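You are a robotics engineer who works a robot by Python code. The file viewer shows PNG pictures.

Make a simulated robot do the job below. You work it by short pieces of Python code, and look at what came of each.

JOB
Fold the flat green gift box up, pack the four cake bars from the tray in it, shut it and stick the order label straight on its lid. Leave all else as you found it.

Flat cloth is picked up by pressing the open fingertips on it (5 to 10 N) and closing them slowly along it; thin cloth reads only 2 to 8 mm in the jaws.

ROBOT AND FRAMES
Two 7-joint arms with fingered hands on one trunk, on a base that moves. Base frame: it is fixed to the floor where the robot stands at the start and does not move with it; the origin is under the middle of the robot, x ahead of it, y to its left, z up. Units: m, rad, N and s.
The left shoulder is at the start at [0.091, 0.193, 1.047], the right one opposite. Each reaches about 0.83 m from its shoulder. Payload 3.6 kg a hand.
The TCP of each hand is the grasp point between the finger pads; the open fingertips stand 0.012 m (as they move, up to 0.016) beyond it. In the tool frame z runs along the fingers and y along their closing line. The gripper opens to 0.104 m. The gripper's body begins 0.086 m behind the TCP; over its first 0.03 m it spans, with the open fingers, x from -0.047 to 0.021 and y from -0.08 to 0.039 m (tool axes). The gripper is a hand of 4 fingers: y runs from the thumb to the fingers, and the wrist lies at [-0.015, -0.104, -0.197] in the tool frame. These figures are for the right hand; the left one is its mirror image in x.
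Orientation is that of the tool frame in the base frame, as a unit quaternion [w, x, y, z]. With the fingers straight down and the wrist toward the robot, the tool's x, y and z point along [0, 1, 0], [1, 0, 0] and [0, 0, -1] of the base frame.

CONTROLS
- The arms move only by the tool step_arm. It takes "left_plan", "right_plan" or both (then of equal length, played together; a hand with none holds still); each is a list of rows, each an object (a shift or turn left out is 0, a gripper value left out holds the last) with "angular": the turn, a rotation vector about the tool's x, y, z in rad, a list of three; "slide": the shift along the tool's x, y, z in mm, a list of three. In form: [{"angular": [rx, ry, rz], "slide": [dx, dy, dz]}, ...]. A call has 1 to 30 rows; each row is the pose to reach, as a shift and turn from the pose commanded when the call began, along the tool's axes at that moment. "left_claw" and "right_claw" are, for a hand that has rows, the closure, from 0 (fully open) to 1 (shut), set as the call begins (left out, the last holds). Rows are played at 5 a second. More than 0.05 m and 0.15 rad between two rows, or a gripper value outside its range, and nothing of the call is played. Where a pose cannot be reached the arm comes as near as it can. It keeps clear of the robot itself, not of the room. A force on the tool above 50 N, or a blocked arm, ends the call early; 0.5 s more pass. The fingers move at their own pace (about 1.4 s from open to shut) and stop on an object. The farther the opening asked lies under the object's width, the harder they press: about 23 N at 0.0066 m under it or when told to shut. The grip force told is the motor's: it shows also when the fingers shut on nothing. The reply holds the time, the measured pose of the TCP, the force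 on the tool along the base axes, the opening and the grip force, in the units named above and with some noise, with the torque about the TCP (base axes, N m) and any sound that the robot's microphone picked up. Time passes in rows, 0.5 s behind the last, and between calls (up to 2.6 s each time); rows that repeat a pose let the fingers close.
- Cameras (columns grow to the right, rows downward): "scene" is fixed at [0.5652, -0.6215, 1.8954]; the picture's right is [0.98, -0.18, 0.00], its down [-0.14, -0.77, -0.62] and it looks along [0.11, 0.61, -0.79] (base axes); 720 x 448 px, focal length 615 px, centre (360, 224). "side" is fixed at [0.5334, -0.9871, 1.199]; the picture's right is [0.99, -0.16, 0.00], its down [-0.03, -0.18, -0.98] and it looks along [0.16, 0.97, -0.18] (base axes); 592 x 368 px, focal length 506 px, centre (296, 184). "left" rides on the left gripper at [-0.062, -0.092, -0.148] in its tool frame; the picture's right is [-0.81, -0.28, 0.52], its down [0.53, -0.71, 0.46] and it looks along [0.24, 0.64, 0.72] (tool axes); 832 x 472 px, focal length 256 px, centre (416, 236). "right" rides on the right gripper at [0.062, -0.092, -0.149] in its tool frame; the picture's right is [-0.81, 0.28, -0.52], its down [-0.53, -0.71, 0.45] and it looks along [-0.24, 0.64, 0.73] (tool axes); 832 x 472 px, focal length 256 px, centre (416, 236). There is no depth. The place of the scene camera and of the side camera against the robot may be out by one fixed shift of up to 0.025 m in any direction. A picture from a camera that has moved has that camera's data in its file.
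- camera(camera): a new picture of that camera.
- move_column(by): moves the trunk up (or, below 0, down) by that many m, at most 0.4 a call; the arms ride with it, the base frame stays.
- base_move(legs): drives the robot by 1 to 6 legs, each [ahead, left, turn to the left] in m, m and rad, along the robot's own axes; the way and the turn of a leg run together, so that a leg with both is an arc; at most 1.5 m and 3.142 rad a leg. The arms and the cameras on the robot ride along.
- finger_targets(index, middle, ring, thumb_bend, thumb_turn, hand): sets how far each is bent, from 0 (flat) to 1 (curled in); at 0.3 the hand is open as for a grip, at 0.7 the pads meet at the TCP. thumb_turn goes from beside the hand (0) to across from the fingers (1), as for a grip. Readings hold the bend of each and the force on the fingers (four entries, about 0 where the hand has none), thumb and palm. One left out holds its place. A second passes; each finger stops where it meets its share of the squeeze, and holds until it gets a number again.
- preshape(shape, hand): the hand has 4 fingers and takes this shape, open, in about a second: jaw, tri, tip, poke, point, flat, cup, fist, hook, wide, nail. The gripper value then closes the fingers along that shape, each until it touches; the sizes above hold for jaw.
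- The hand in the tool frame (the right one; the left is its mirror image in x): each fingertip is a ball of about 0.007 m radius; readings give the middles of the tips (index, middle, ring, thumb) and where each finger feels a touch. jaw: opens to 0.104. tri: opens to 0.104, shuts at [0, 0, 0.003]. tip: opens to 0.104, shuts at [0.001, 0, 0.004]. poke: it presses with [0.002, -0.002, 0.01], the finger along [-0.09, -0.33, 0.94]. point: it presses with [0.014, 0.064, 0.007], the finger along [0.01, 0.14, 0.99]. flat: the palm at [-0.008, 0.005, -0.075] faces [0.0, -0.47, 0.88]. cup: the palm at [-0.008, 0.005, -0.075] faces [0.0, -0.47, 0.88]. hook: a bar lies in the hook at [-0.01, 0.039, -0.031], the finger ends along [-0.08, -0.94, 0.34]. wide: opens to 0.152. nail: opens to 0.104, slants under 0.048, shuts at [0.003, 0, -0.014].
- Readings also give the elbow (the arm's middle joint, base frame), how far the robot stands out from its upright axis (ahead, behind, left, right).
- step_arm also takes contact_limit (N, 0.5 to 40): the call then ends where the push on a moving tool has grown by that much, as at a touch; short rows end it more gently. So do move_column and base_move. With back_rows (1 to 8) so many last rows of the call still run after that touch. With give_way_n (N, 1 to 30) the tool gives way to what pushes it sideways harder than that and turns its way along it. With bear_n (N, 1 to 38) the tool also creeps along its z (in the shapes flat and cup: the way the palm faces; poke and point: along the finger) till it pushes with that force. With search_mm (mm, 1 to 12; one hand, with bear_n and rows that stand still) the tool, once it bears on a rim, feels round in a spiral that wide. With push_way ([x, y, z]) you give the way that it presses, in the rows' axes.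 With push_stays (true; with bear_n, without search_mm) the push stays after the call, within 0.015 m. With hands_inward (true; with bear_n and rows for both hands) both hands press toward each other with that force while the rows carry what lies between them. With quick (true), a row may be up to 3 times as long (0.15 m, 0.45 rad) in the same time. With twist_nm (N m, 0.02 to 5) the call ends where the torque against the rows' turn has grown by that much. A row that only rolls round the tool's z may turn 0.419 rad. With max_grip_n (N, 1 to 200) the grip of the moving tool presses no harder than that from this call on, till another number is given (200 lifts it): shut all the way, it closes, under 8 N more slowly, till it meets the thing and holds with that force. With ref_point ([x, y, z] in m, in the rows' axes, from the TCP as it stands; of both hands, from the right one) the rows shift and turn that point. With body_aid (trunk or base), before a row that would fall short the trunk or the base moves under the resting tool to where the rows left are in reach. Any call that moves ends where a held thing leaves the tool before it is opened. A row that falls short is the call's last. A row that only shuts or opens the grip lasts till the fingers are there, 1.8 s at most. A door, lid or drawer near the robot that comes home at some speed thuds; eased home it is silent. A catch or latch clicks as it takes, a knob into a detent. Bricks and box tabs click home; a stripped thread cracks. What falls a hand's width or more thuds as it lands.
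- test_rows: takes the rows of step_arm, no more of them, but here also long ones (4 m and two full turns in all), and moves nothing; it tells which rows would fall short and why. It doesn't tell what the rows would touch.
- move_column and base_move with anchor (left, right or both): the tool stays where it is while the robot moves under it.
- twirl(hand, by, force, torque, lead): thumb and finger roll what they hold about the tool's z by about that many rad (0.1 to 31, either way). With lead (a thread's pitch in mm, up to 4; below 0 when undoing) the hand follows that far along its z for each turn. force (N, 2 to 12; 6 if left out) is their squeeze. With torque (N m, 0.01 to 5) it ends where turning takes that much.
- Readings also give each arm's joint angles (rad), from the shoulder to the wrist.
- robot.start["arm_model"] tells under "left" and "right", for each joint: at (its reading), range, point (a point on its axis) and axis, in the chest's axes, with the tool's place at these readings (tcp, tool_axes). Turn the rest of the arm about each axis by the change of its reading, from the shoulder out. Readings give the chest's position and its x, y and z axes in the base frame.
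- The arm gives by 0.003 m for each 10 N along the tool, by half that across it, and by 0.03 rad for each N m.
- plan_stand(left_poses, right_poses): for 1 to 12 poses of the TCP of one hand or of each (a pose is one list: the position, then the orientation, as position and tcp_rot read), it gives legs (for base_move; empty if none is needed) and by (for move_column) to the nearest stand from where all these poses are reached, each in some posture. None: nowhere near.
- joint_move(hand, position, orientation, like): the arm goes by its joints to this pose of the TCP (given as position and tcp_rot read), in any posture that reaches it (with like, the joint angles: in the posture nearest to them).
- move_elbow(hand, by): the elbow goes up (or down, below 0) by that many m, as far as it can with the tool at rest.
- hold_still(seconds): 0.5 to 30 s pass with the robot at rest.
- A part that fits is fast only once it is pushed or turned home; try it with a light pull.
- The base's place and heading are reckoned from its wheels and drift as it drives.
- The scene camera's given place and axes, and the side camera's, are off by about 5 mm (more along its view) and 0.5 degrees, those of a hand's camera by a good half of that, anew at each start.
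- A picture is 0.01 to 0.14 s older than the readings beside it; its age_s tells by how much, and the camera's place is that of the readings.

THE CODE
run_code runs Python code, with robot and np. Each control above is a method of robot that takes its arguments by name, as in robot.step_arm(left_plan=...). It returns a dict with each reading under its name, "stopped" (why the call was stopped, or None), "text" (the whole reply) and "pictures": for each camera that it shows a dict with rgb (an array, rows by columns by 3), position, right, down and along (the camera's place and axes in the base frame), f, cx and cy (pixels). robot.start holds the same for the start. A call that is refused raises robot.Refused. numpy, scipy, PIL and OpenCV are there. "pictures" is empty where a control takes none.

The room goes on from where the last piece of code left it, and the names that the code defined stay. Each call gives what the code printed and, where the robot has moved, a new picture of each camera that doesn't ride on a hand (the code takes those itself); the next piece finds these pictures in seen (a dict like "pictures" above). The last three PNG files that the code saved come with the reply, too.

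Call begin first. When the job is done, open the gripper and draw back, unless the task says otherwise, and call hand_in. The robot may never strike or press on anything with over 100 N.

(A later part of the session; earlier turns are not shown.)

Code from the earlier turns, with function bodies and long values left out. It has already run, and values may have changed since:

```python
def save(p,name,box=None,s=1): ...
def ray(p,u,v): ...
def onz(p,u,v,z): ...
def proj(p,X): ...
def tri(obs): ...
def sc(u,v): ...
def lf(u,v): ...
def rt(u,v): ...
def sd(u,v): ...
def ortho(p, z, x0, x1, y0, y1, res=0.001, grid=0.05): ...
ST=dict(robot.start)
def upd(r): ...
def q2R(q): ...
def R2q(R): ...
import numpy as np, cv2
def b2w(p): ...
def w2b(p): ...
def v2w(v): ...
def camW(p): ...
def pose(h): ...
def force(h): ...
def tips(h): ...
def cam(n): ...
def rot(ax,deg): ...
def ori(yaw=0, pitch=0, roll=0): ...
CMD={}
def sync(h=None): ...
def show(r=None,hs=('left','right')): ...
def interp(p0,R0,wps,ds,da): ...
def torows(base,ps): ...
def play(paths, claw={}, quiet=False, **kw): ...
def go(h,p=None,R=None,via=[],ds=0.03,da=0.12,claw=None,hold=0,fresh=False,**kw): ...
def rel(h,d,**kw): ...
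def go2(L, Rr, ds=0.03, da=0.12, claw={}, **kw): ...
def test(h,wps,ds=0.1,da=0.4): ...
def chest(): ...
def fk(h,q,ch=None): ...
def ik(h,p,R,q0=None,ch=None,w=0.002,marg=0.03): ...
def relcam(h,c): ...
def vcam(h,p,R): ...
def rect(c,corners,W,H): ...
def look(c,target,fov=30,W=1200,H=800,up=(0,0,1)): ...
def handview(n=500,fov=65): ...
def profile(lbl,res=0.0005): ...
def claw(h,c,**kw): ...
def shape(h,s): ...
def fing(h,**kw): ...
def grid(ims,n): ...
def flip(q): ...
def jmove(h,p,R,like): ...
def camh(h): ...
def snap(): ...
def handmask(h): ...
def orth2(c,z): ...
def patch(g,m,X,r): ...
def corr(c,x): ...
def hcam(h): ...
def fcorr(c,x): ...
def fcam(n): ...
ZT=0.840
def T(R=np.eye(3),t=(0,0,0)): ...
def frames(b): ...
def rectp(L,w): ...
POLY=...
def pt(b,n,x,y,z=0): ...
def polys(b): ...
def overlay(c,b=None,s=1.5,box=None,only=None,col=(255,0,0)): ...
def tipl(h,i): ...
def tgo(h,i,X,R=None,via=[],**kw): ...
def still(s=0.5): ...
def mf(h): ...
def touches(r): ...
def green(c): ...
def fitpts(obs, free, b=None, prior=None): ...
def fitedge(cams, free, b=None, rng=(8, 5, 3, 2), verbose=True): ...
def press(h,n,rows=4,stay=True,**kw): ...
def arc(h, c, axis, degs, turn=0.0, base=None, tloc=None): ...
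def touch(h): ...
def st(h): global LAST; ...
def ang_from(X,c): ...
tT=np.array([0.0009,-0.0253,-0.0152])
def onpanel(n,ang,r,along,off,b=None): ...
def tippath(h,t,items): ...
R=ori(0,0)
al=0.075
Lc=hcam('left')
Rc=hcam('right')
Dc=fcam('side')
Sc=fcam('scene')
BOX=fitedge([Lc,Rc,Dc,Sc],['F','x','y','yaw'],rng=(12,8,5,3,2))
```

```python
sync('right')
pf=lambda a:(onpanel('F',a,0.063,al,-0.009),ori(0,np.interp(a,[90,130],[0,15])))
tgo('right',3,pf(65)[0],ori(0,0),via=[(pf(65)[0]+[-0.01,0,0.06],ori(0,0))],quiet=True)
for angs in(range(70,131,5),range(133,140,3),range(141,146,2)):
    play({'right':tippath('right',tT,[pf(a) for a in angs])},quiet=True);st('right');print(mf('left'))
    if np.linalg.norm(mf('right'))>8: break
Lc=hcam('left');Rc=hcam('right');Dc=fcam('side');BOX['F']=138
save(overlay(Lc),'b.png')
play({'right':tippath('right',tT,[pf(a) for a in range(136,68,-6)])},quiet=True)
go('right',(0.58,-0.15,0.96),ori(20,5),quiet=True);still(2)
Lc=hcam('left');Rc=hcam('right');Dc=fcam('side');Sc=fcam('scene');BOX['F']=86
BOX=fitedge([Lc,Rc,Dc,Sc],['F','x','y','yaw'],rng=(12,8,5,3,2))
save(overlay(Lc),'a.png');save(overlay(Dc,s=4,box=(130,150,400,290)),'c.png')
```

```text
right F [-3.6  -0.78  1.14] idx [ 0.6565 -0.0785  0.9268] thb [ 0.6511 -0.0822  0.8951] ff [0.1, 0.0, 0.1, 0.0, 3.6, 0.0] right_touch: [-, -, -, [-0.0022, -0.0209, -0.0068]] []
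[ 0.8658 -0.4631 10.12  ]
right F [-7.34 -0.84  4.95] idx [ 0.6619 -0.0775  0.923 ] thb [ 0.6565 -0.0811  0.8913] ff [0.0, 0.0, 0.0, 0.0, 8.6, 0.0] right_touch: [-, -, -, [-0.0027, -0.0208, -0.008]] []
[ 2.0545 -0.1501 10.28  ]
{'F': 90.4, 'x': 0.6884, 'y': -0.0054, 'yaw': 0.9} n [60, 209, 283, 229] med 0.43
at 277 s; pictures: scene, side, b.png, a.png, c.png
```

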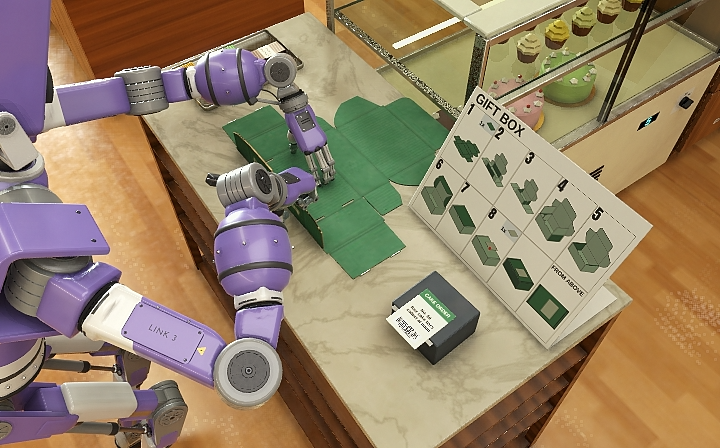

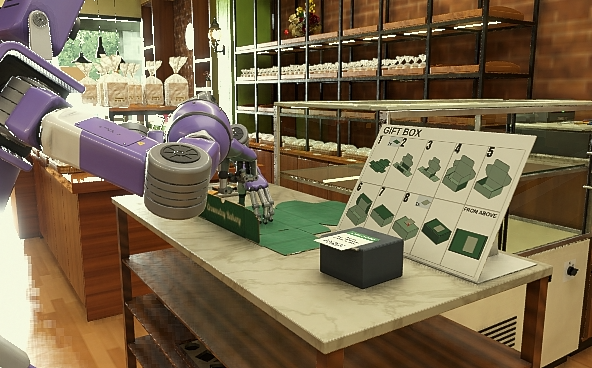

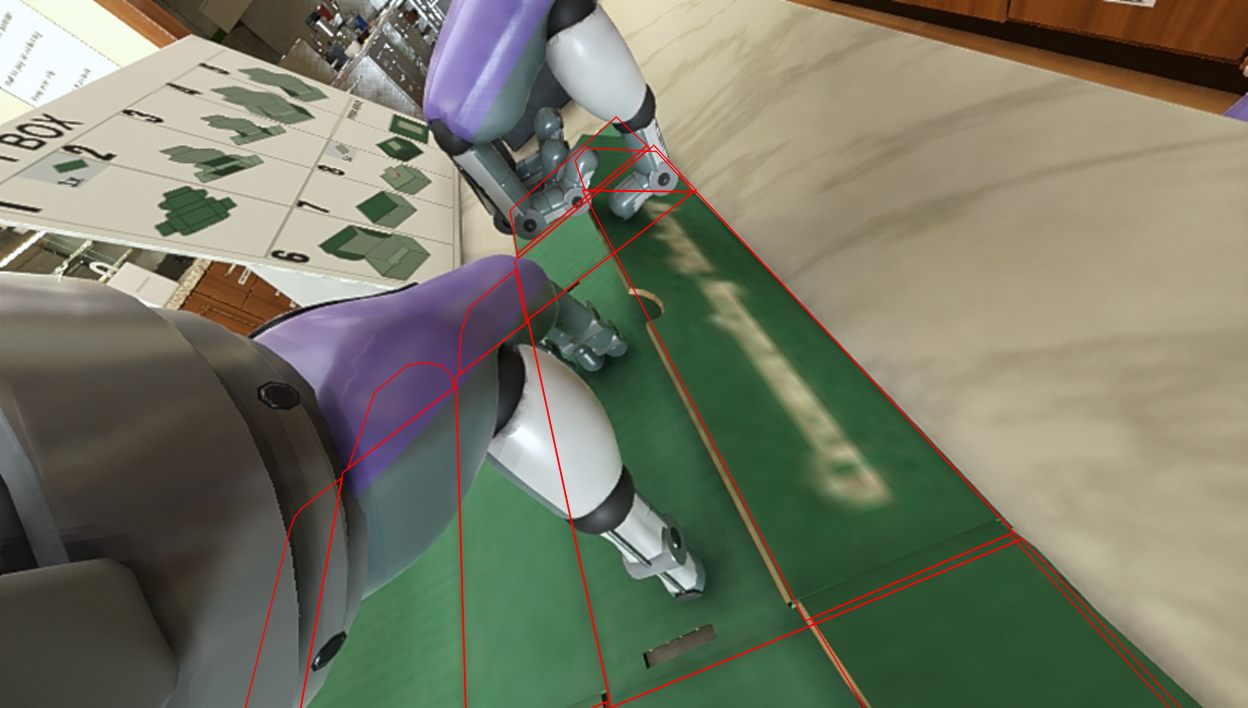

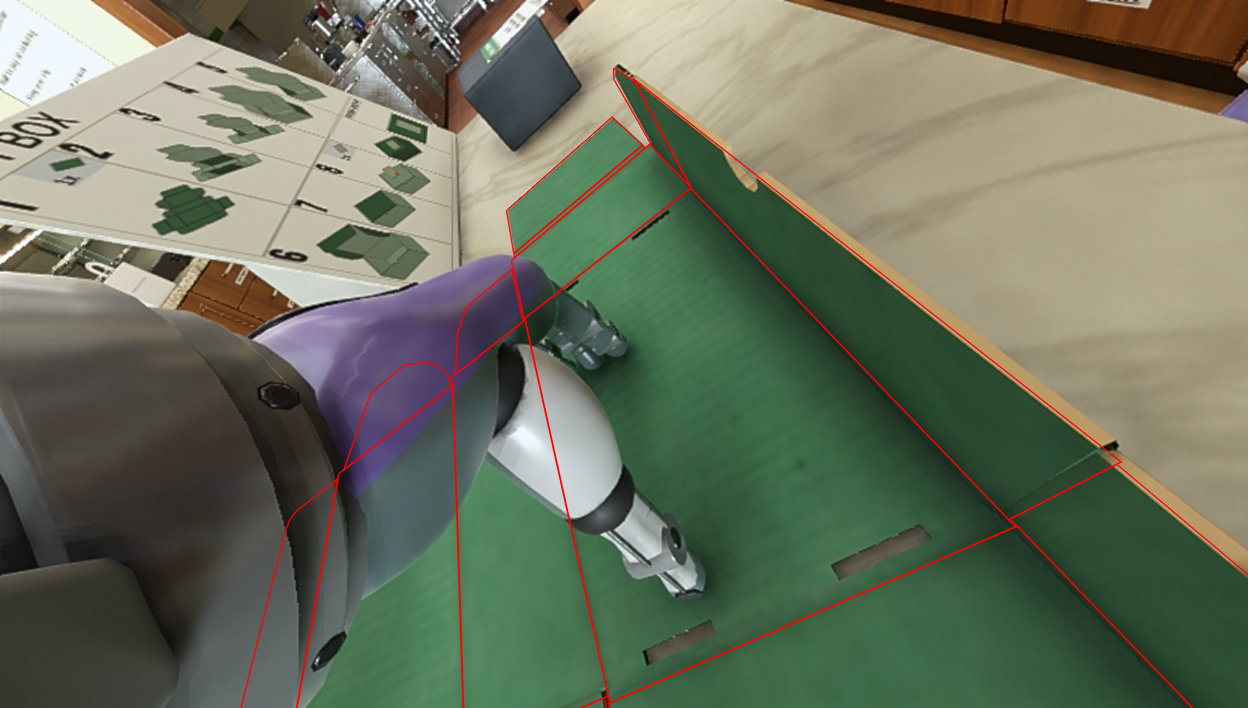

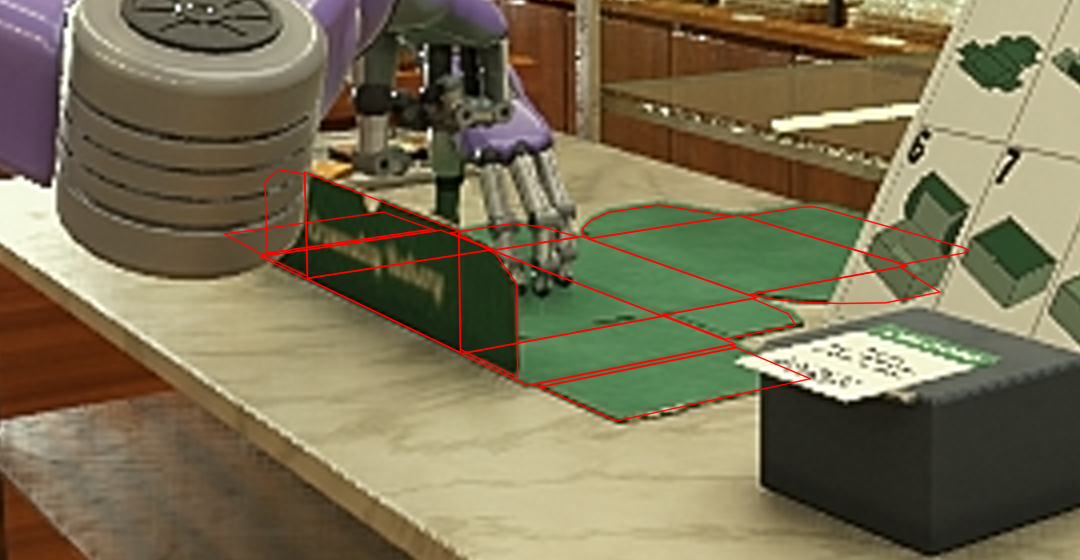

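```python
sync('right');go('right',(0.56,-0.22,1.0),ori(25,0),quiet=True)
sync('left'); rel('left',(0,0,0.012),quiet=True)
go('left',(0.712,-0.005,0.860),ori(-90,1.2),quiet=True); press('left',6,6,stay=False); st('left')
rel('left',(-0.05,0.0,0),ds=0.005,bear_n=6,quiet=True);st('left')
rel('left',(0,0,0.02),quiet=True)
Lc=hcam('left');Rc=hcam('right');Dc=fcam('side');Sc=fcam('scene');BOX['x']-=0.048
BOX=fitedge([Lc,Rc,Dc,Sc],['F','x','y','yaw'],rng=(12,8,5,3,2))
save(overlay(Lc),'a.png');save(overlay(Sc,s=4,box=(170,70,460,300)),'c.png')
```

```text
left F [-0.45  2.92  6.27] idx [ 0.7046 -0.0612  0.8514] thb [0.7103 0.0567 0.8517] ff [0.0, 5.2, 0.0, 0.0, 0.0, 0.0] left_touch: [-, [0.0109, 0.0628, 0.011], -, -] []
left F [ 2.13 -0.1   6.18] idx [ 0.6563 -0.0616  0.8535] thb [0.6613 0.0563 0.8532] ff [0.1, 6.3, 0.1, 0.1, 0.0, 0.0] left_touch: [-, [0.01, 0.0605, 0.0116], -, -] []
{'F': 240.1, 'x': 0.6902, 'y': -0.0053, 'yaw': 0.8} n [38, 288, 274, 244] med 0.45
at 285 s; pictures: scene, side, a.png, c.png
```

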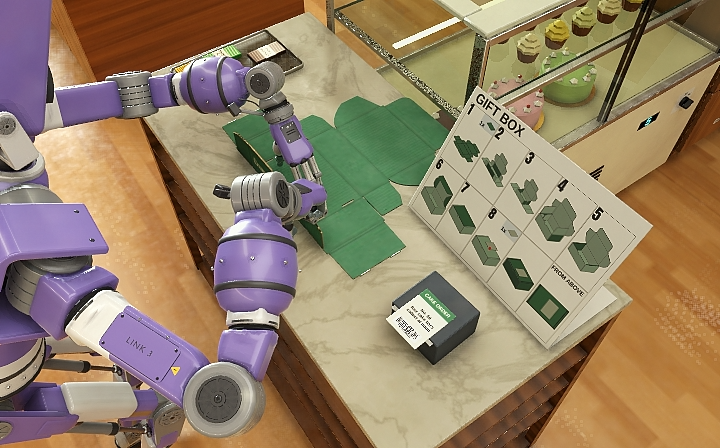

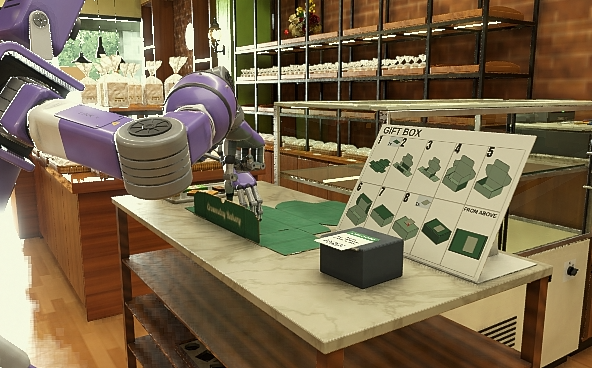

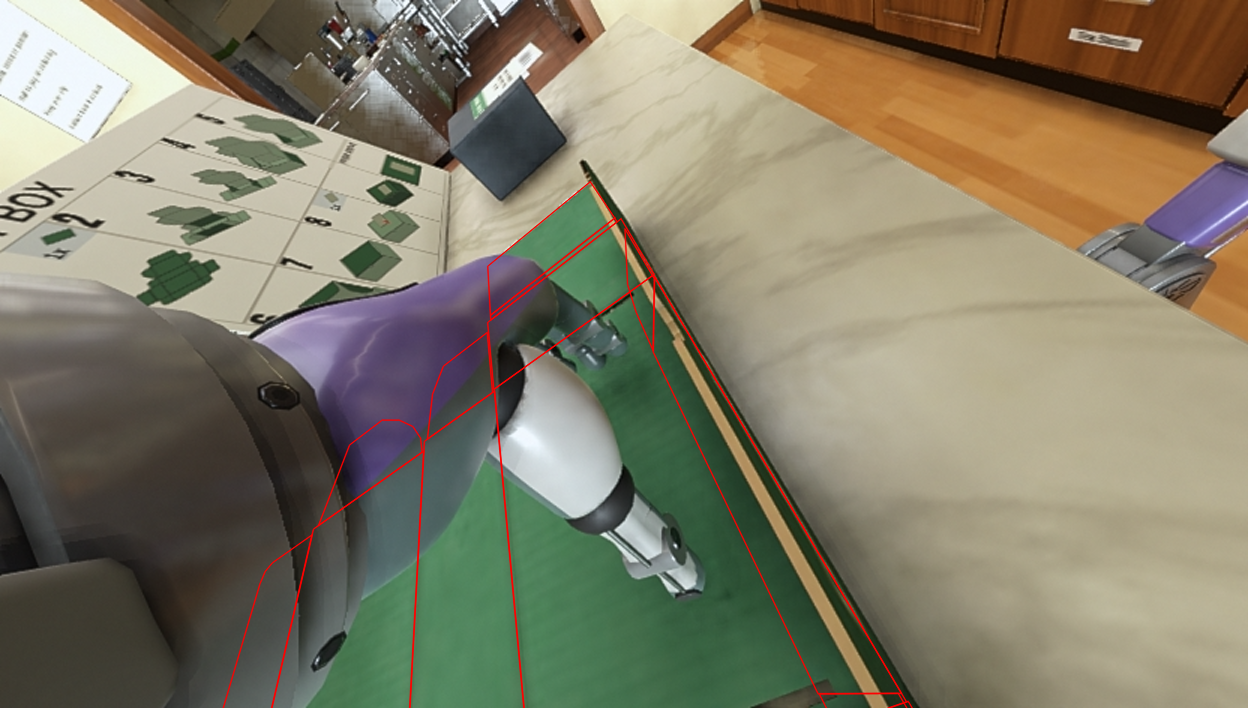

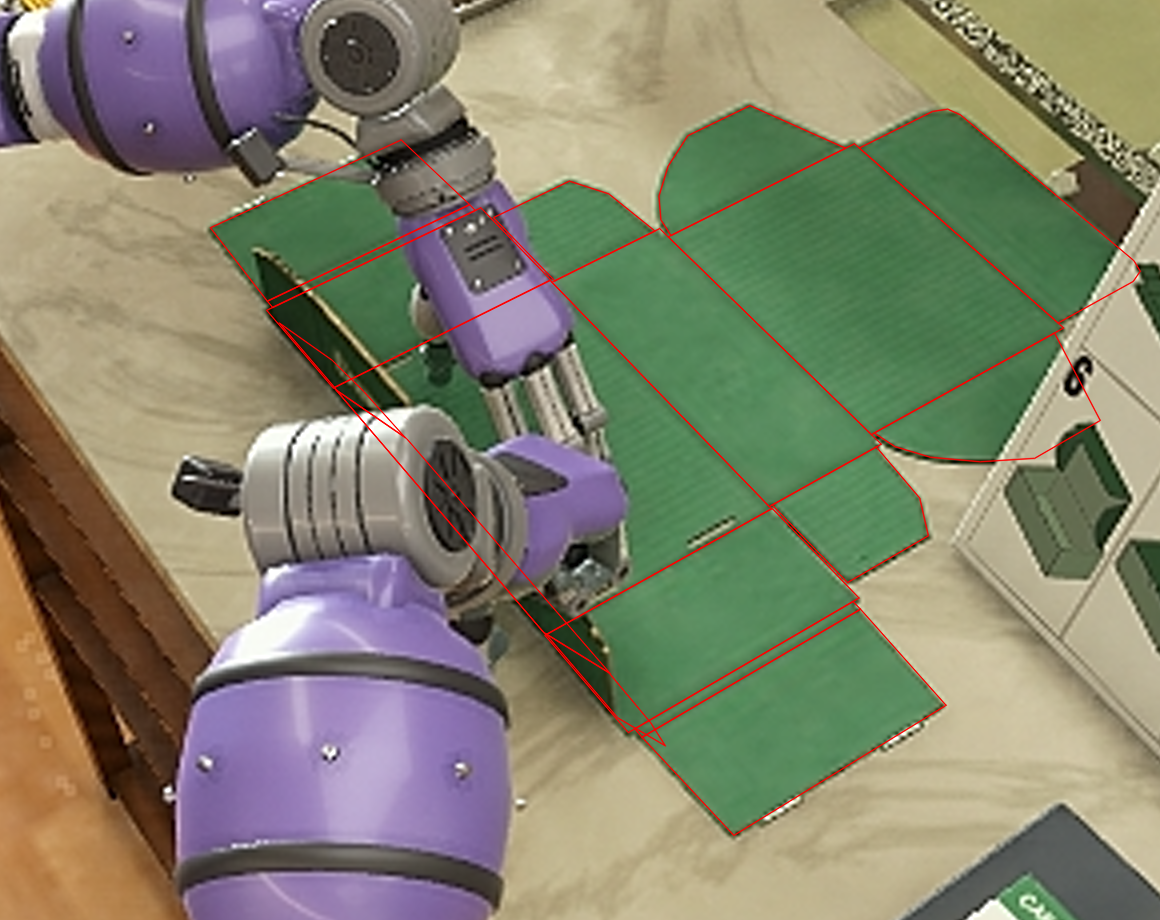

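```python
BOX.update(F=90)
sync('left')
R=ori(-87,0,-10)
go('left',(0.645,-0.005,0.862),R,quiet=True);print(tips('left'))
go('left',(0.575,-0.005,0.862),R,ds=0.005,quiet=True);st('left')
go('left',(0.61,-0.005,0.87),R,ds=0.01,quiet=True)
go('left',(0.64,0.06,0.97),ori(-80,0),via=[((0.61,-0.005,0.96),ori(-87,0))],quiet=True)
Lc=hcam('left');Rc=hcam('right');Dc=fcam('side');Sc=fcam('scene');BOX['x']=0.640
BOX=fitedge([Lc,Rc,Dc,Sc],['x','y','yaw'],rng=(12,8,5))
BOX=fitedge([Lc,Rc,Dc,Sc],['F','x','y','yaw'],rng=(5,3,2))
save(overlay(Lc),'a.png');save(overlay(Sc,s=4,box=(170,70,460,300)),'c.png')
```

```text
[[ 0.6428 -0.0624  0.8574]
 [ 0.6594 -0.0629  0.8536]
 [ 0.677  -0.0619  0.8542]
 [ 0.6424  0.0556  0.8583]]
left F [ 0.2  -0.14  0.05] idx [ 0.5724 -0.0631  0.8591] thb [0.572 0.055 0.86 ] ff [0.1, 0.1, 0.0, 0.0, 0.1, 0.1] None []
{'x': 0.6381, 'y': -0.0076, 'yaw': 0.6} n [247, 242, 405, 246] med 0.7
{'F': 90.9, 'x': 0.6378, 'y': -0.0072, 'yaw': 0.6} n [225, 262, 320, 237] med 0.48
at 292 s; pictures: scene, side, a.png, c.png
```

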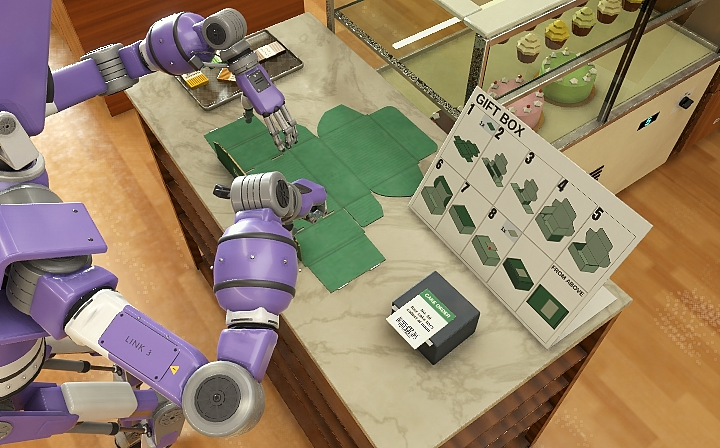

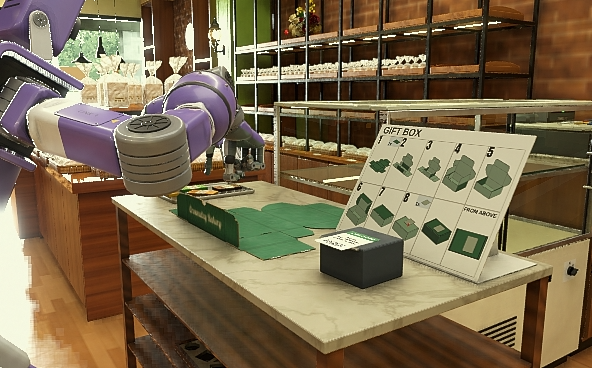

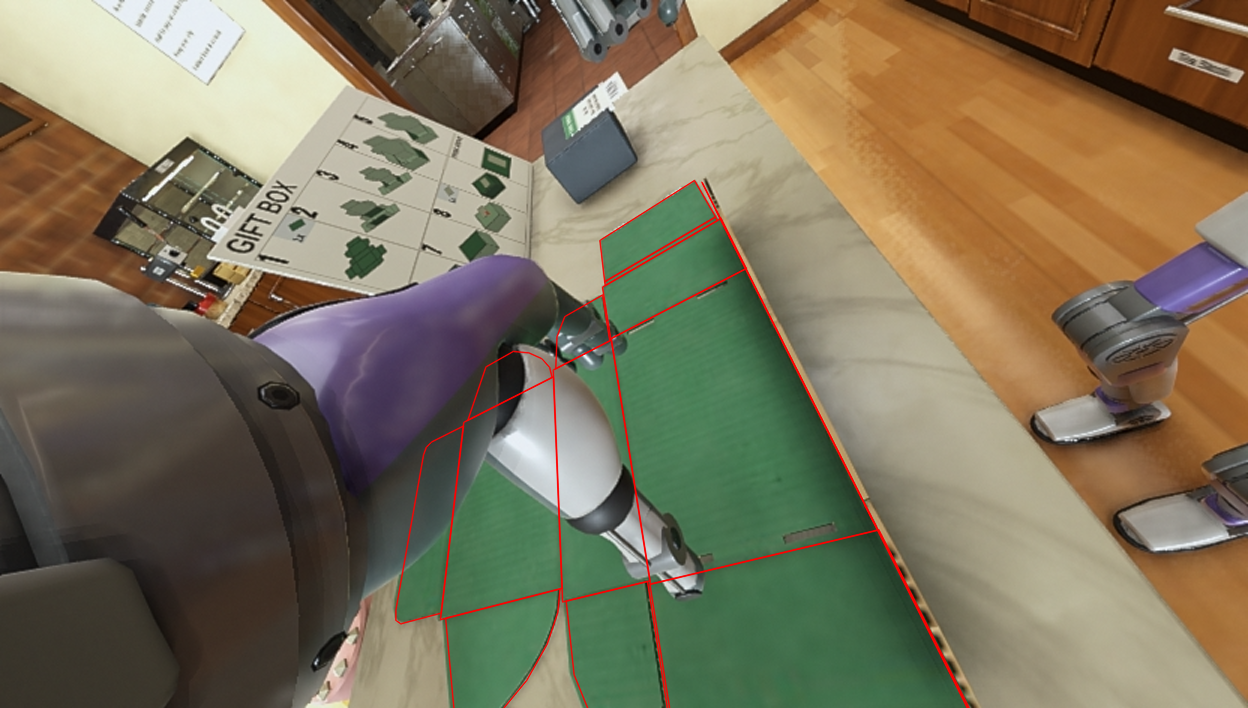

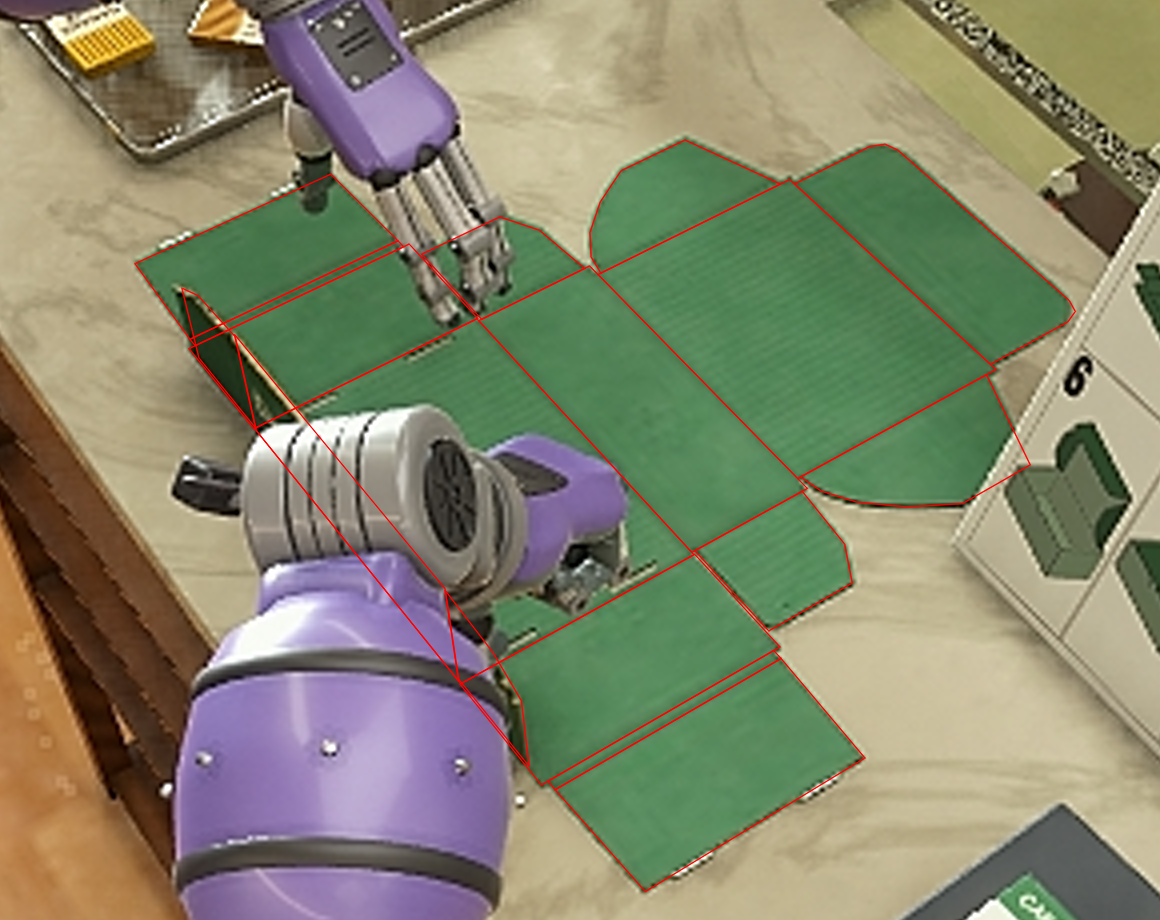

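```python
lib2=r'''
def seg(a,b,r,n=None):
    a=np.array(a,float);b=np.array(b,float); n=n or max(2,int(np.linalg.norm(b-a)/0.006)+1)
    return [np.r_[a+(b-a)*t,r] for t in np.linspace(0,1,n)]
def chain(ps,r=0.008):
    o=[]
    for a,b in zip(ps[:-1],ps[1:]): o+=seg(a,b,r)
    return o
def curled(x): return chain([(x,0.03,-0.081),(x,0.027,-0.029),(x,0,-0.031),(x,-0.004,-0.047)],0.0085)
def thumb(m,i,t): return seg((0.003,-0.032,-0.095),m,0.015)+seg(m,i,0.010)+seg(i,t,0.0075)
BODY=sum([seg((x,0.026,-0.083),(x,-0.06,-0.118),0.015) for x in(0.008,-0.012,-0.032)],[])+seg((-0.012,-0.072,-0.135),(-0.012,-0.08,-0.14),0.04)+seg((-0.015,-0.104,-0.197),(-0.015,-0.105,-0.198),0.058)+seg((0.03,-0.09,-0.145),(0.07,-0.1,-0.155),0.022)
def fingerc(x,pip,dip,tip): return chain([(x,0.03,-0.081),(x,*pip),(x,*dip)],0.0085)+seg((x,*dip),(x,*tip),0.007)
C2=curled(-0.01)+curled(-0.028)
TH_OPEN=thumb((0,-0.0445,-0.05),(0,-0.057,-0.0175),(0,-0.059,0.002)); TH_SHUT=thumb((0,-0.0255,-0.049),(0,-0.0105,-0.018),(0,-0.006,0.002))
HS={'jaw':fingerc(0.006,(0.0455,-0.034),(0.054,-0.0095),(0.058,0.0034))+fingerc(-0.011,(0.0595,-0.041),(0.06,-0.012),(0.058,0.004))+fingerc(-0.028,(0.05,-0.038),(0.056,-0.013),(0.059,0))+TH_OPEN,
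 'jaw1':fingerc(0.006,(0.014,-0.0345),(0.0045,-0.009),(0.005,0.004))+fingerc(-0.011,(0.029,-0.031),(0.014,-0.009),(0.005,0.004))+fingerc(-0.028,(0.02,-0.034),(0.01,-0.012),(0.006,0))+TH_SHUT,
 'tip':fingerc(0.002,(0.04,-0.034),(0.048,-0.0095),(0.054,0.004))+C2+TH_OPEN,
 'tip1':fingerc(0.002,(0.0155,-0.0335),(0.0065,-0.009),(0.005,0.004))+C2+TH_SHUT,
 'nailT':curled(0.006)+C2+thumb((0,-0.0505,-0.0535),(0,-0.0505,-0.022),(0.001,-0.0253,-0.0152)),
 'point':fingerc(0.013,(0.051,-0.036),(0.0595,-0.01),(0.061,0.002))+C2+thumb((0.012,-0.0155,-0.056),(0.017,0.018,-0.029),(0.0186,0.033,-0.026)),
 'poke':fingerc(0.002,(0.0155,-0.0335),(0.0065,-0.009),(0.004,0.004))+C2+thumb((0.005,-0.0455,-0.05),(0.009,-0.022,-0.0235),(0.011,0,-0.036))}
def spheres(h,sh,p,R):
    S=np.array(HS[sh]+BODY); L=S[:,:3]*([1,1,1] if h=='right' else [-1,1,1])
    return p+L@R.T,S[:,3],L
def dpoly(P2,Q):
    Q=np.array(Q); A=Q; B=np.roll(Q,-1,0); E=B-A; D=P2[:,None]-A[None]
    t=np.clip((D*E).sum(2)/(E*E).sum(1),0,1); d=np.linalg.norm(D-t[...,None]*E,axis=2).min(1)
    cr=E[None,:,0]*D[...,1]-E[None,:,1]*D[...,0]; ins=(cr>=0).all(1)|(cr<=0).all(1)
    return np.where(ins,0,d)
def dbox(X,lo,hi): return np.linalg.norm(np.maximum(0,np.maximum(np.array(lo)-X,X-np.array(hi))),axis=1)
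def clear(h,sh,p,R,b=None,other=None,thr=0.012,skip=None):
    X,r,L=spheres(h,sh,p,R); out={}
    keep=np.ones(len(X),bool)
    if skip is not None:
        for s_ in np.atleast_2d(skip): keep&=np.linalg.norm(L-s_,axis=1)>0.009
    def add(n,d):
        d=np.where(keep,d-r,9); i=d.argmin()
        if d[i]<thr: out[n]=(round(d[i]*1000),np.round(L[i]*1000).astype(int).tolist())
    for n,M in frames(b or BOX).items():
        Y=(X-M[:3,3])@M[:3,:3]; add(n,np.hypot(dpoly(Y[:,:2],POLY[n]),Y[:,2])-0.0015)
    add('table',dbox(X,(0.468,-0.64,0.7),(1.04,0.56,ZT)))
    add('printer',dbox(X,(0.595,-0.48,ZT),(0.765,-0.335,0.925)))
    add('tray',dbox(X,(0.59,0.33,ZT),(0.91,0.56,0.865)))
    n_=np.array([-0.26,0,0.155]);n_/=np.linalg.norm(n_);u_=np.array([n_[2],0,-n_[0]]);Y=X-[0.829,0,ZT]
    add('card',np.hypot(dpoly(np.c_[Y@u_,Y[:,1]],[(0,-0.62),(0.31,-0.62),(0.31,-0.19),(0,-0.19)]),Y@n_))
    if other:
        X2,r2,_=spheres(*other); add('other',(np.linalg.norm(X[:,None]-X2[None],axis=2)-r2).min(1))
    return out
def reach(h,ps,q=None):
    q=ST[h+'_joint angles'] if q is None else q; worst=0
    for a,A in interp(*CMD[h],ps,0.06,0.25):
        q,e,ea=ik(h,a,A,q); worst=max(worst,e+0.1*ea)
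    return round(worst,4),np.round(q,2)
def hold2(h,X,yaw,n=15,roll=0,pitch=2.0,above=0.012):
    # 'tip' shape, open; both pads pressed on a flat panel
    R=ori(yaw,pitch,roll); go(h,np.array([X[0],X[1],X[2]+0.011+above]),R,quiet=True)
    press(h,n,8)
    for i in range(3):
        still(); ff=ST[h+'_finger forces']; d=(ff[0]-ff[4])/max(1,ff[0]+ff[4])
        if abs(d)<0.4: break
        pitch+=0.9*d; go(h,None,ori(yaw,pitch,roll),bear_n=n,push_stays=True,hold=4,quiet=True)
    st(h); return pitch
'''
exec(lib2)
sync()
go('left',(0.66,0.22,0.98),ori(-70,0),quiet=True)
shape('right','tip');claw('right',0);print(ST['right_fingertips'])
print(clear('right','tip',np.array([0.675,-0.01,0.854]),ori(90,0)),reach('right',[((0.62,-0.1,0.98),ori(70,0)),((0.675,-0.01,0.854),ori(90,0))]))
go('right',(0.675,-0.01,0.95),ori(88,0),via=[((0.62,-0.1,0.98),ori(70,0))],quiet=True)
hold2('right',(0.675,-0.01,0.843),88,20)
shape('left','nail');claw('left',0.65);fing('left',index=0.93);print(ST['left_fingertips'])
tL=tipl('left',3)
X=pt(BOX,'fL',0.068+0.018,-0.072,0.007);R=ori(-85,-3);print(X,clear('left','nailT',X-R@tL,R,skip=tL),reach('left',[(X-R@tL,R)]))
```

```text
[[-0.0004, 0.0575, 0.0025], [-0.0093, -0.0038, -0.0467], [-0.0245, -0.0077, -0.054], [-0.0001, -0.0589, 0.0014]]
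{'bot': (1, [2, 54, 4]), 'table': (3, [2, 54, 4])} (np.float64(0.0), array([ 1.6 ,  0.32, -1.02,  1.15,  1.51, -1.31, -0.95]))
right F [-0.85 -1.05 18.76] idx [0.6761 0.0449 0.8483] thb [ 0.6714 -0.0684  0.85  ] ff [6.0, 0.0, 0.1, 0.1, 13.2, 0.0] right_touch: [[0.0028, 0.0558, 0.0094], -, -, [0.0023, -0.0671, 0.0057]] []
[[-0.0053, -0.0006, -0.0282], [0.0094, -0.0044, -0.0473], [0.025, -0.007, -0.0554], [-0.001, -0.0264, -0.0148]]
[0.8589 0.1811 0.848 ] {'fL': (8, [-6, 27, -29]), 'table': (5, [0, -38, -19])} (np.float64(0.078), array([ 1.83,  0.15, -0.82,  0.19,  1.42, -1.16, -1.61]))
at 314 s; pictures: scene, side
```

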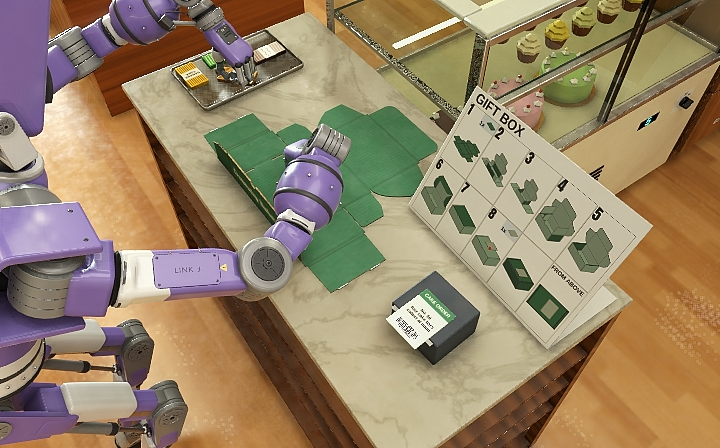

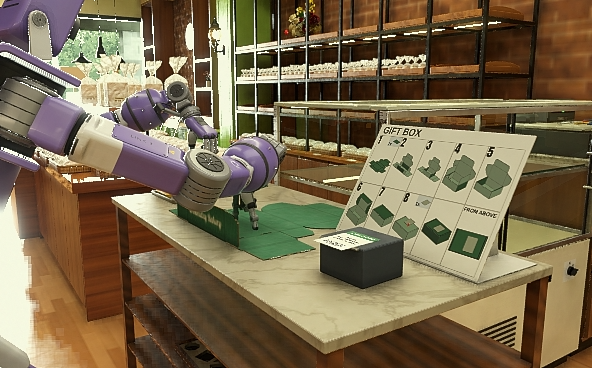

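```python
sync('right');rel('right',(0,0,0.11),quiet=True)
go('right',(0.64,-0.10,0.98),ori(70,0),quiet=True)
go('left',(0.68,0.2,0.98),ori(-60,0),quiet=True)
def refit(free=['x','y','yaw'],cams=('left','right','side','scene'),rng=(8,5,3,2),pics=True,b=None):
    global BOX,CC
    CC={n:(hcam(n) if n in('left','right') else fcam(n)) for n in('left','right','side','scene')}
    BOX=fitedge([CC[n] for n in cams],free,b or BOX,rng=rng)
    if pics: pics3()
def pics3(only=None):
    save(overlay(CC['left'],only=only),'a.png');save(overlay(CC['right'],only=only),'b.png')
    a=overlay(CC['scene'],s=3,box=(170,30,440,310),only=only);b=overlay(CC['side'],s=3.5,box=(130,60,370,300),only=only)
    save(np.hstack([a,b]),'c.png')
def snap4(only=None):
    global CC
    CC={n:(hcam(n) if n in('left','right') else fcam(n)) for n in('left','right','side','scene')}; pics3(only)
refit(cams=('left','right'),pics=False);b_before=dict(BOX)
r=upd(robot.base_move(legs=[[0.08,0,0]]));sync();print(ST['robot x, y, heading'],chest()[0],r['stopped'])
refit(cams=('left','right'))
```

```text
!! off target right 0.0136 0.009
{'x': 0.6369, 'y': -0.007, 'yaw': 0.5} n [152, 145] med 0.69
[0.1441, 0.1169, 0.425] [ 0.2319 -0.0014  1.1643] None
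{'x': 0.6378, 'y': -0.0081, 'yaw': 0.5} n [176, 145] med 0.65
at 326 s; pictures: scene, side, a.png, b.png, c.png
```

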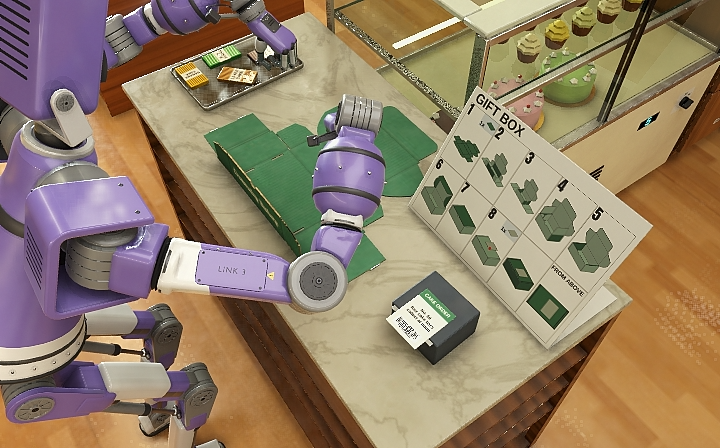

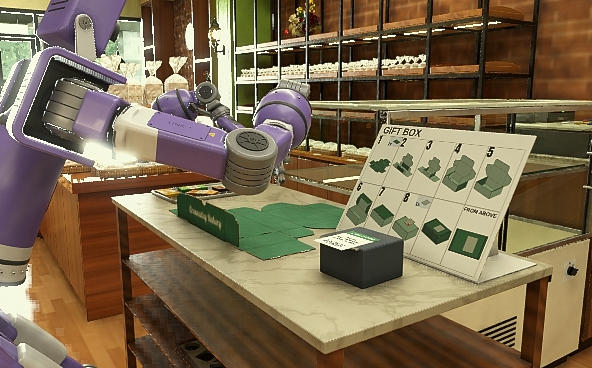

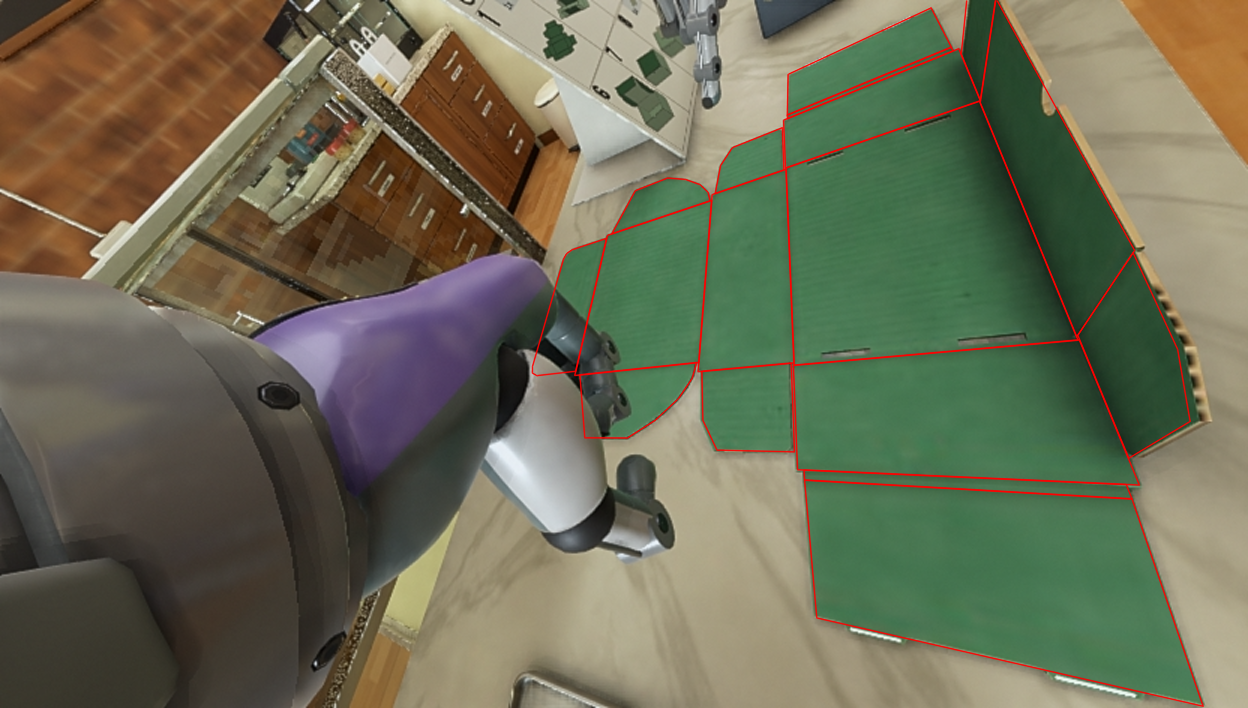

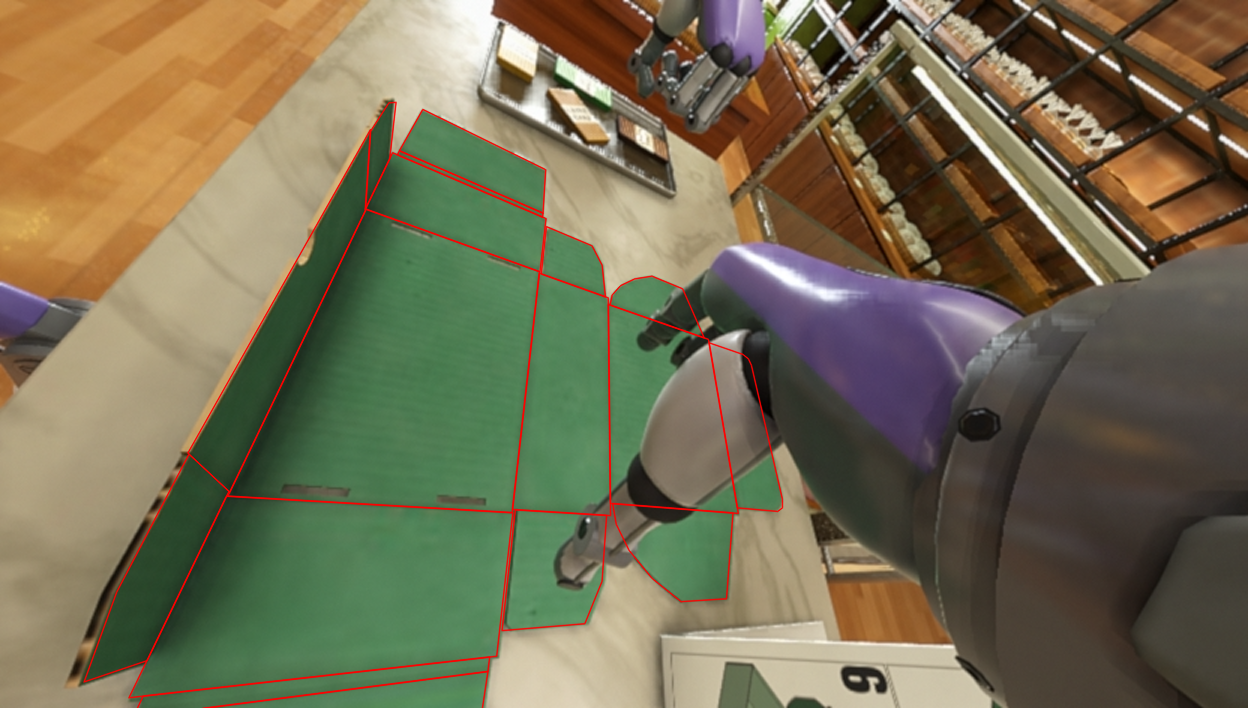

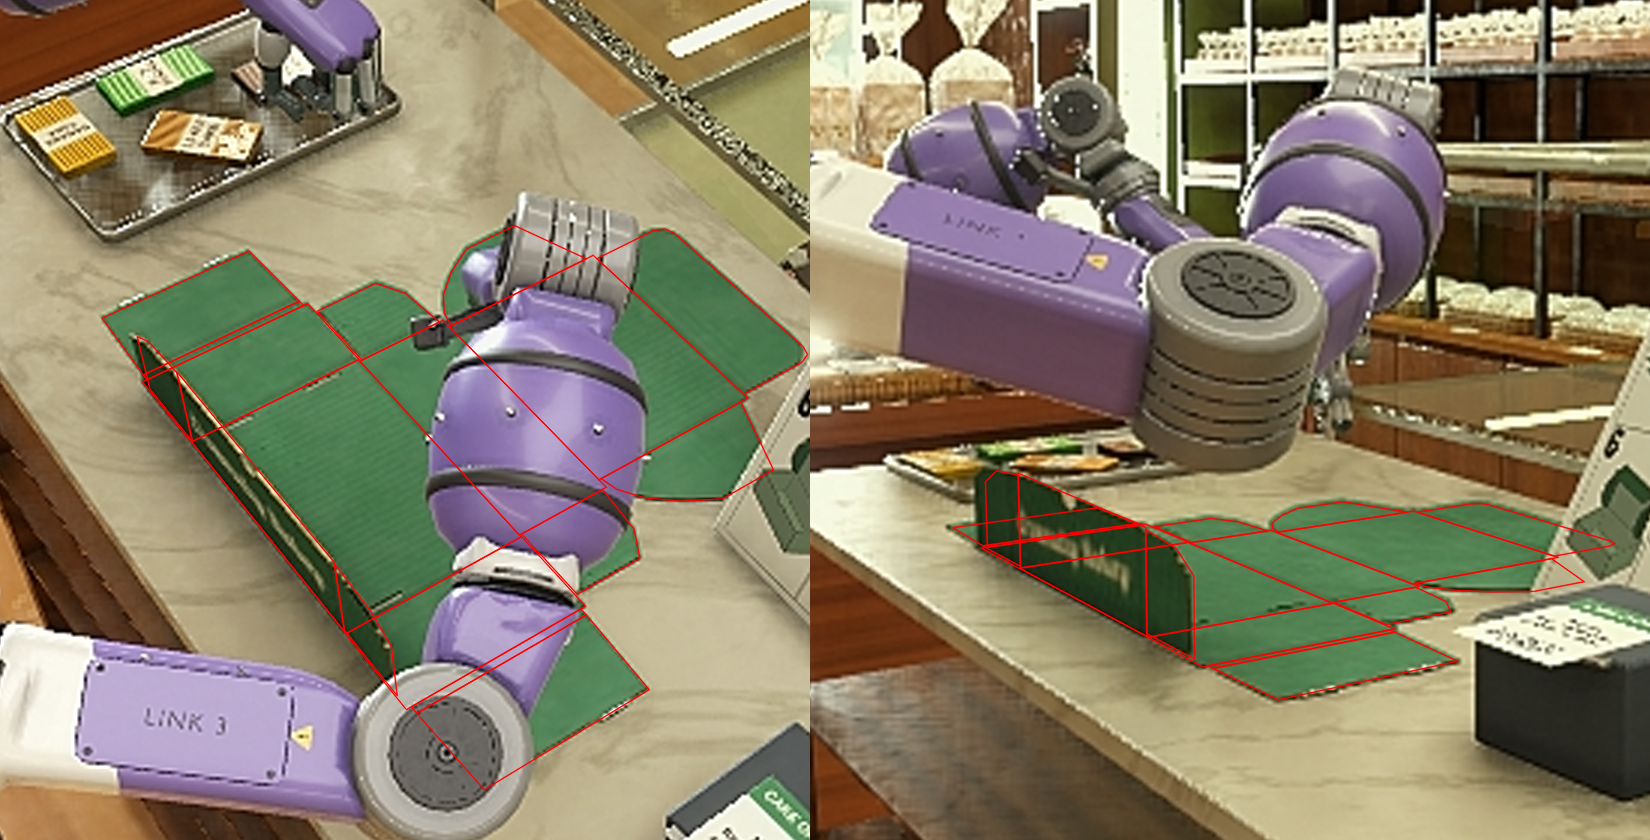

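```python
def unpress(h,d=0.03):
    sync(h); p,R=CMD[h]
    upd(robot.step_arm(**{h+'_plan':torows(CMD[h],[(p+[0,0,d*k/3],R) for k in(1,2,3)])})); sync(h)
go('right',(0.67,-0.01,0.95),ori(88,0),quiet=True)
hold2('right',(0.67,-0.01,0.843),88,20,pitch=1.3)
X=pt(BOX,'fL',0.068+0.018,-0.072,0.007);R=ori(-85,-3);print(X,reach('left',[(X-R@tL,R)]))
tgo('left',3,X+[0,0,0.03],R,quiet=True);sync('left')
tgo('left',3,X+[0,0,0.004],R,quiet=True)
press('left',2,6,stay=False);st('left');print(ST['left_joint angles'])
Lc=hcam('left');save(overlay(Lc),'a.png')
```

```text
right F [-0.92 -0.08 21.49] idx [0.6721 0.0472 0.8473] thb [ 0.6677 -0.0695  0.8484] ff [8.9, 0.0, 0.0, 0.0, 11.8, 0.1] right_touch: [[0.002, 0.0593, 0.0075], -, -, [0.0035, -0.0677, 0.0058]] []
[0.8592 0.1799 0.848 ] (np.float64(0.0213), array([ 1.82,  0.17, -0.88,  0.2 ,  1.49, -1.35, -1.59]))
!! off target left 0.028 0.068
!! off target left 0.0473 0.068
left F [-0.28  0.15  0.12] idx [0.8364 0.1724 0.9193] thb [0.8381 0.1861 0.8904] ff [0.0, 0.0, 0.0, 0.0, 0.0, 0.1] None []
[1.897, 0.169, -0.843, 0.154, 1.461, -1.445, -1.531]
at 343 s; pictures: scene, side, a.png
```

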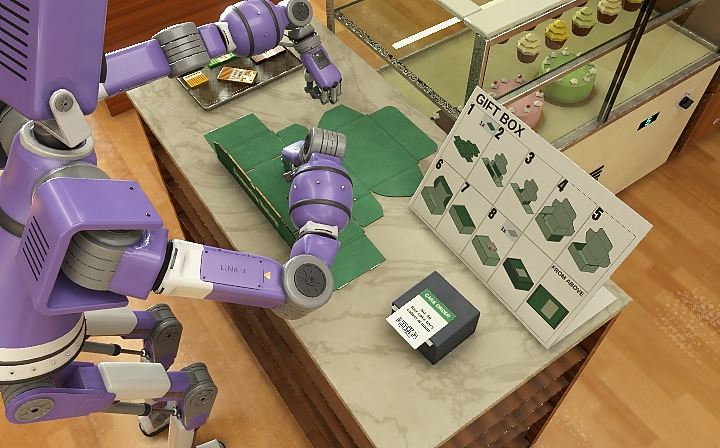

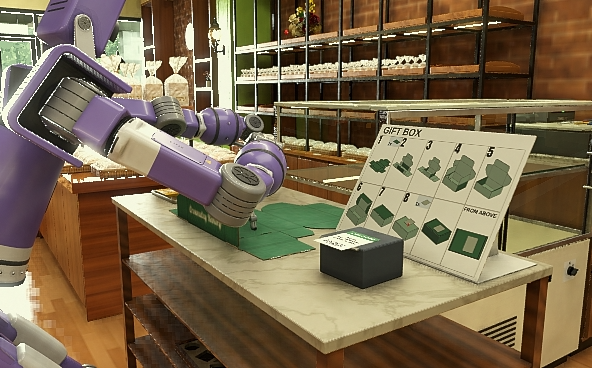

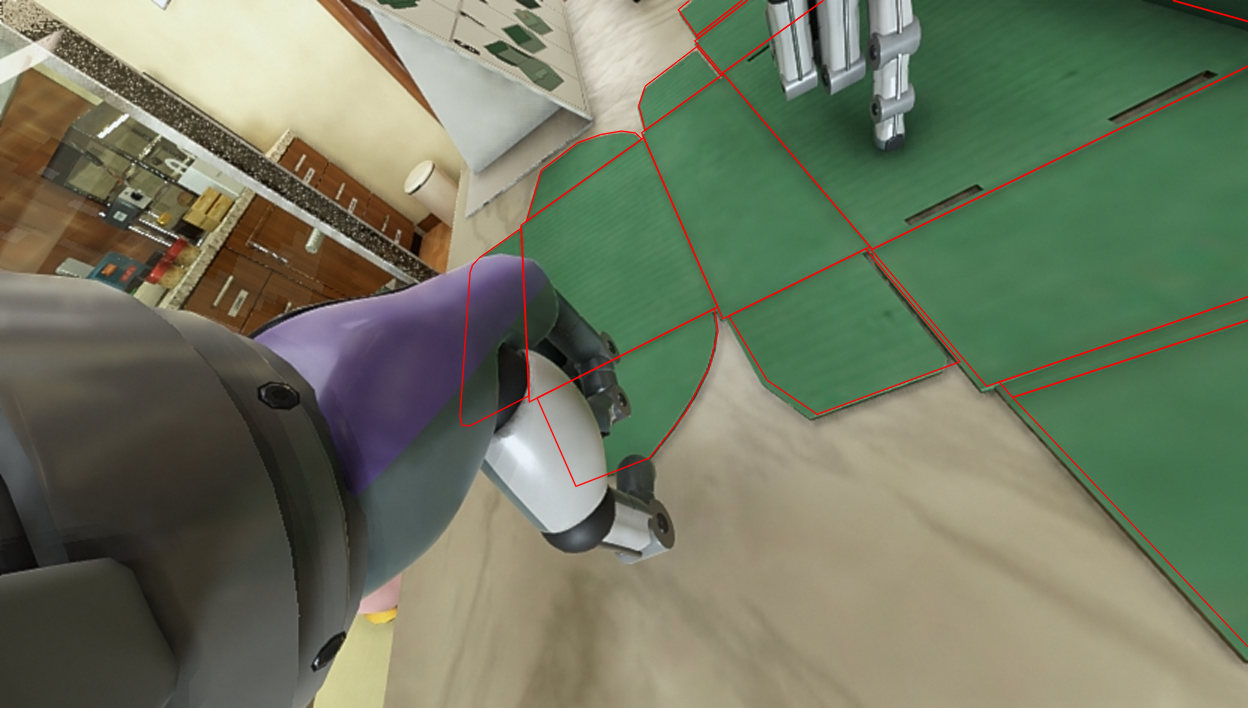

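```python
unpress('right',0.04);sync()
go('left',(0.78,0.17,0.93),ori(-80,0),quiet=True)
r=upd(robot.move_column(by=-0.13,anchor='both'));sync();show(r);print(chest()[0],ST['left_elbow'],b2w(ST['right_elbow']),ST['stands out'])
for yw in(-85,-75):
    R=ori(yw,-3);print(reach('left',[(X-R@tL,R)]))
```

```text
left p [0.7802 0.1705 0.9312] z [ 0.  0. -1.] y [ 0.17 -0.99  0.  ] F [ 0.2 -0.6  0.2] open 0.0172 ff [0.0, 0.0, 0.1, 0.0, 0.1, 0.0]
right p [ 0.6681 -0.01    0.8809] z [ 0.01  0.02 -1.  ] y [0.04 1.   0.02] F [ 0.6 -0.6  0.6] open 0.0983 ff [0.0, 0.0, 0.1, 0.0, 0.0, 0.0]
[ 0.2545 -0.0014  1.0416] [0.3265, 0.586, 0.9839] [ 0.5349 -0.3309  0.9356] [0.657, 0.291, 0.425, 0.402]
(np.float64(0.0002), array([ 2.09,  0.23, -0.82,  0.38,  1.44, -1.61, -1.38]))
(np.float64(0.0), array([ 2.  ,  0.33, -0.8 ,  0.63,  1.41, -1.54, -1.11]))
at 350 s; pictures: scene, side
```

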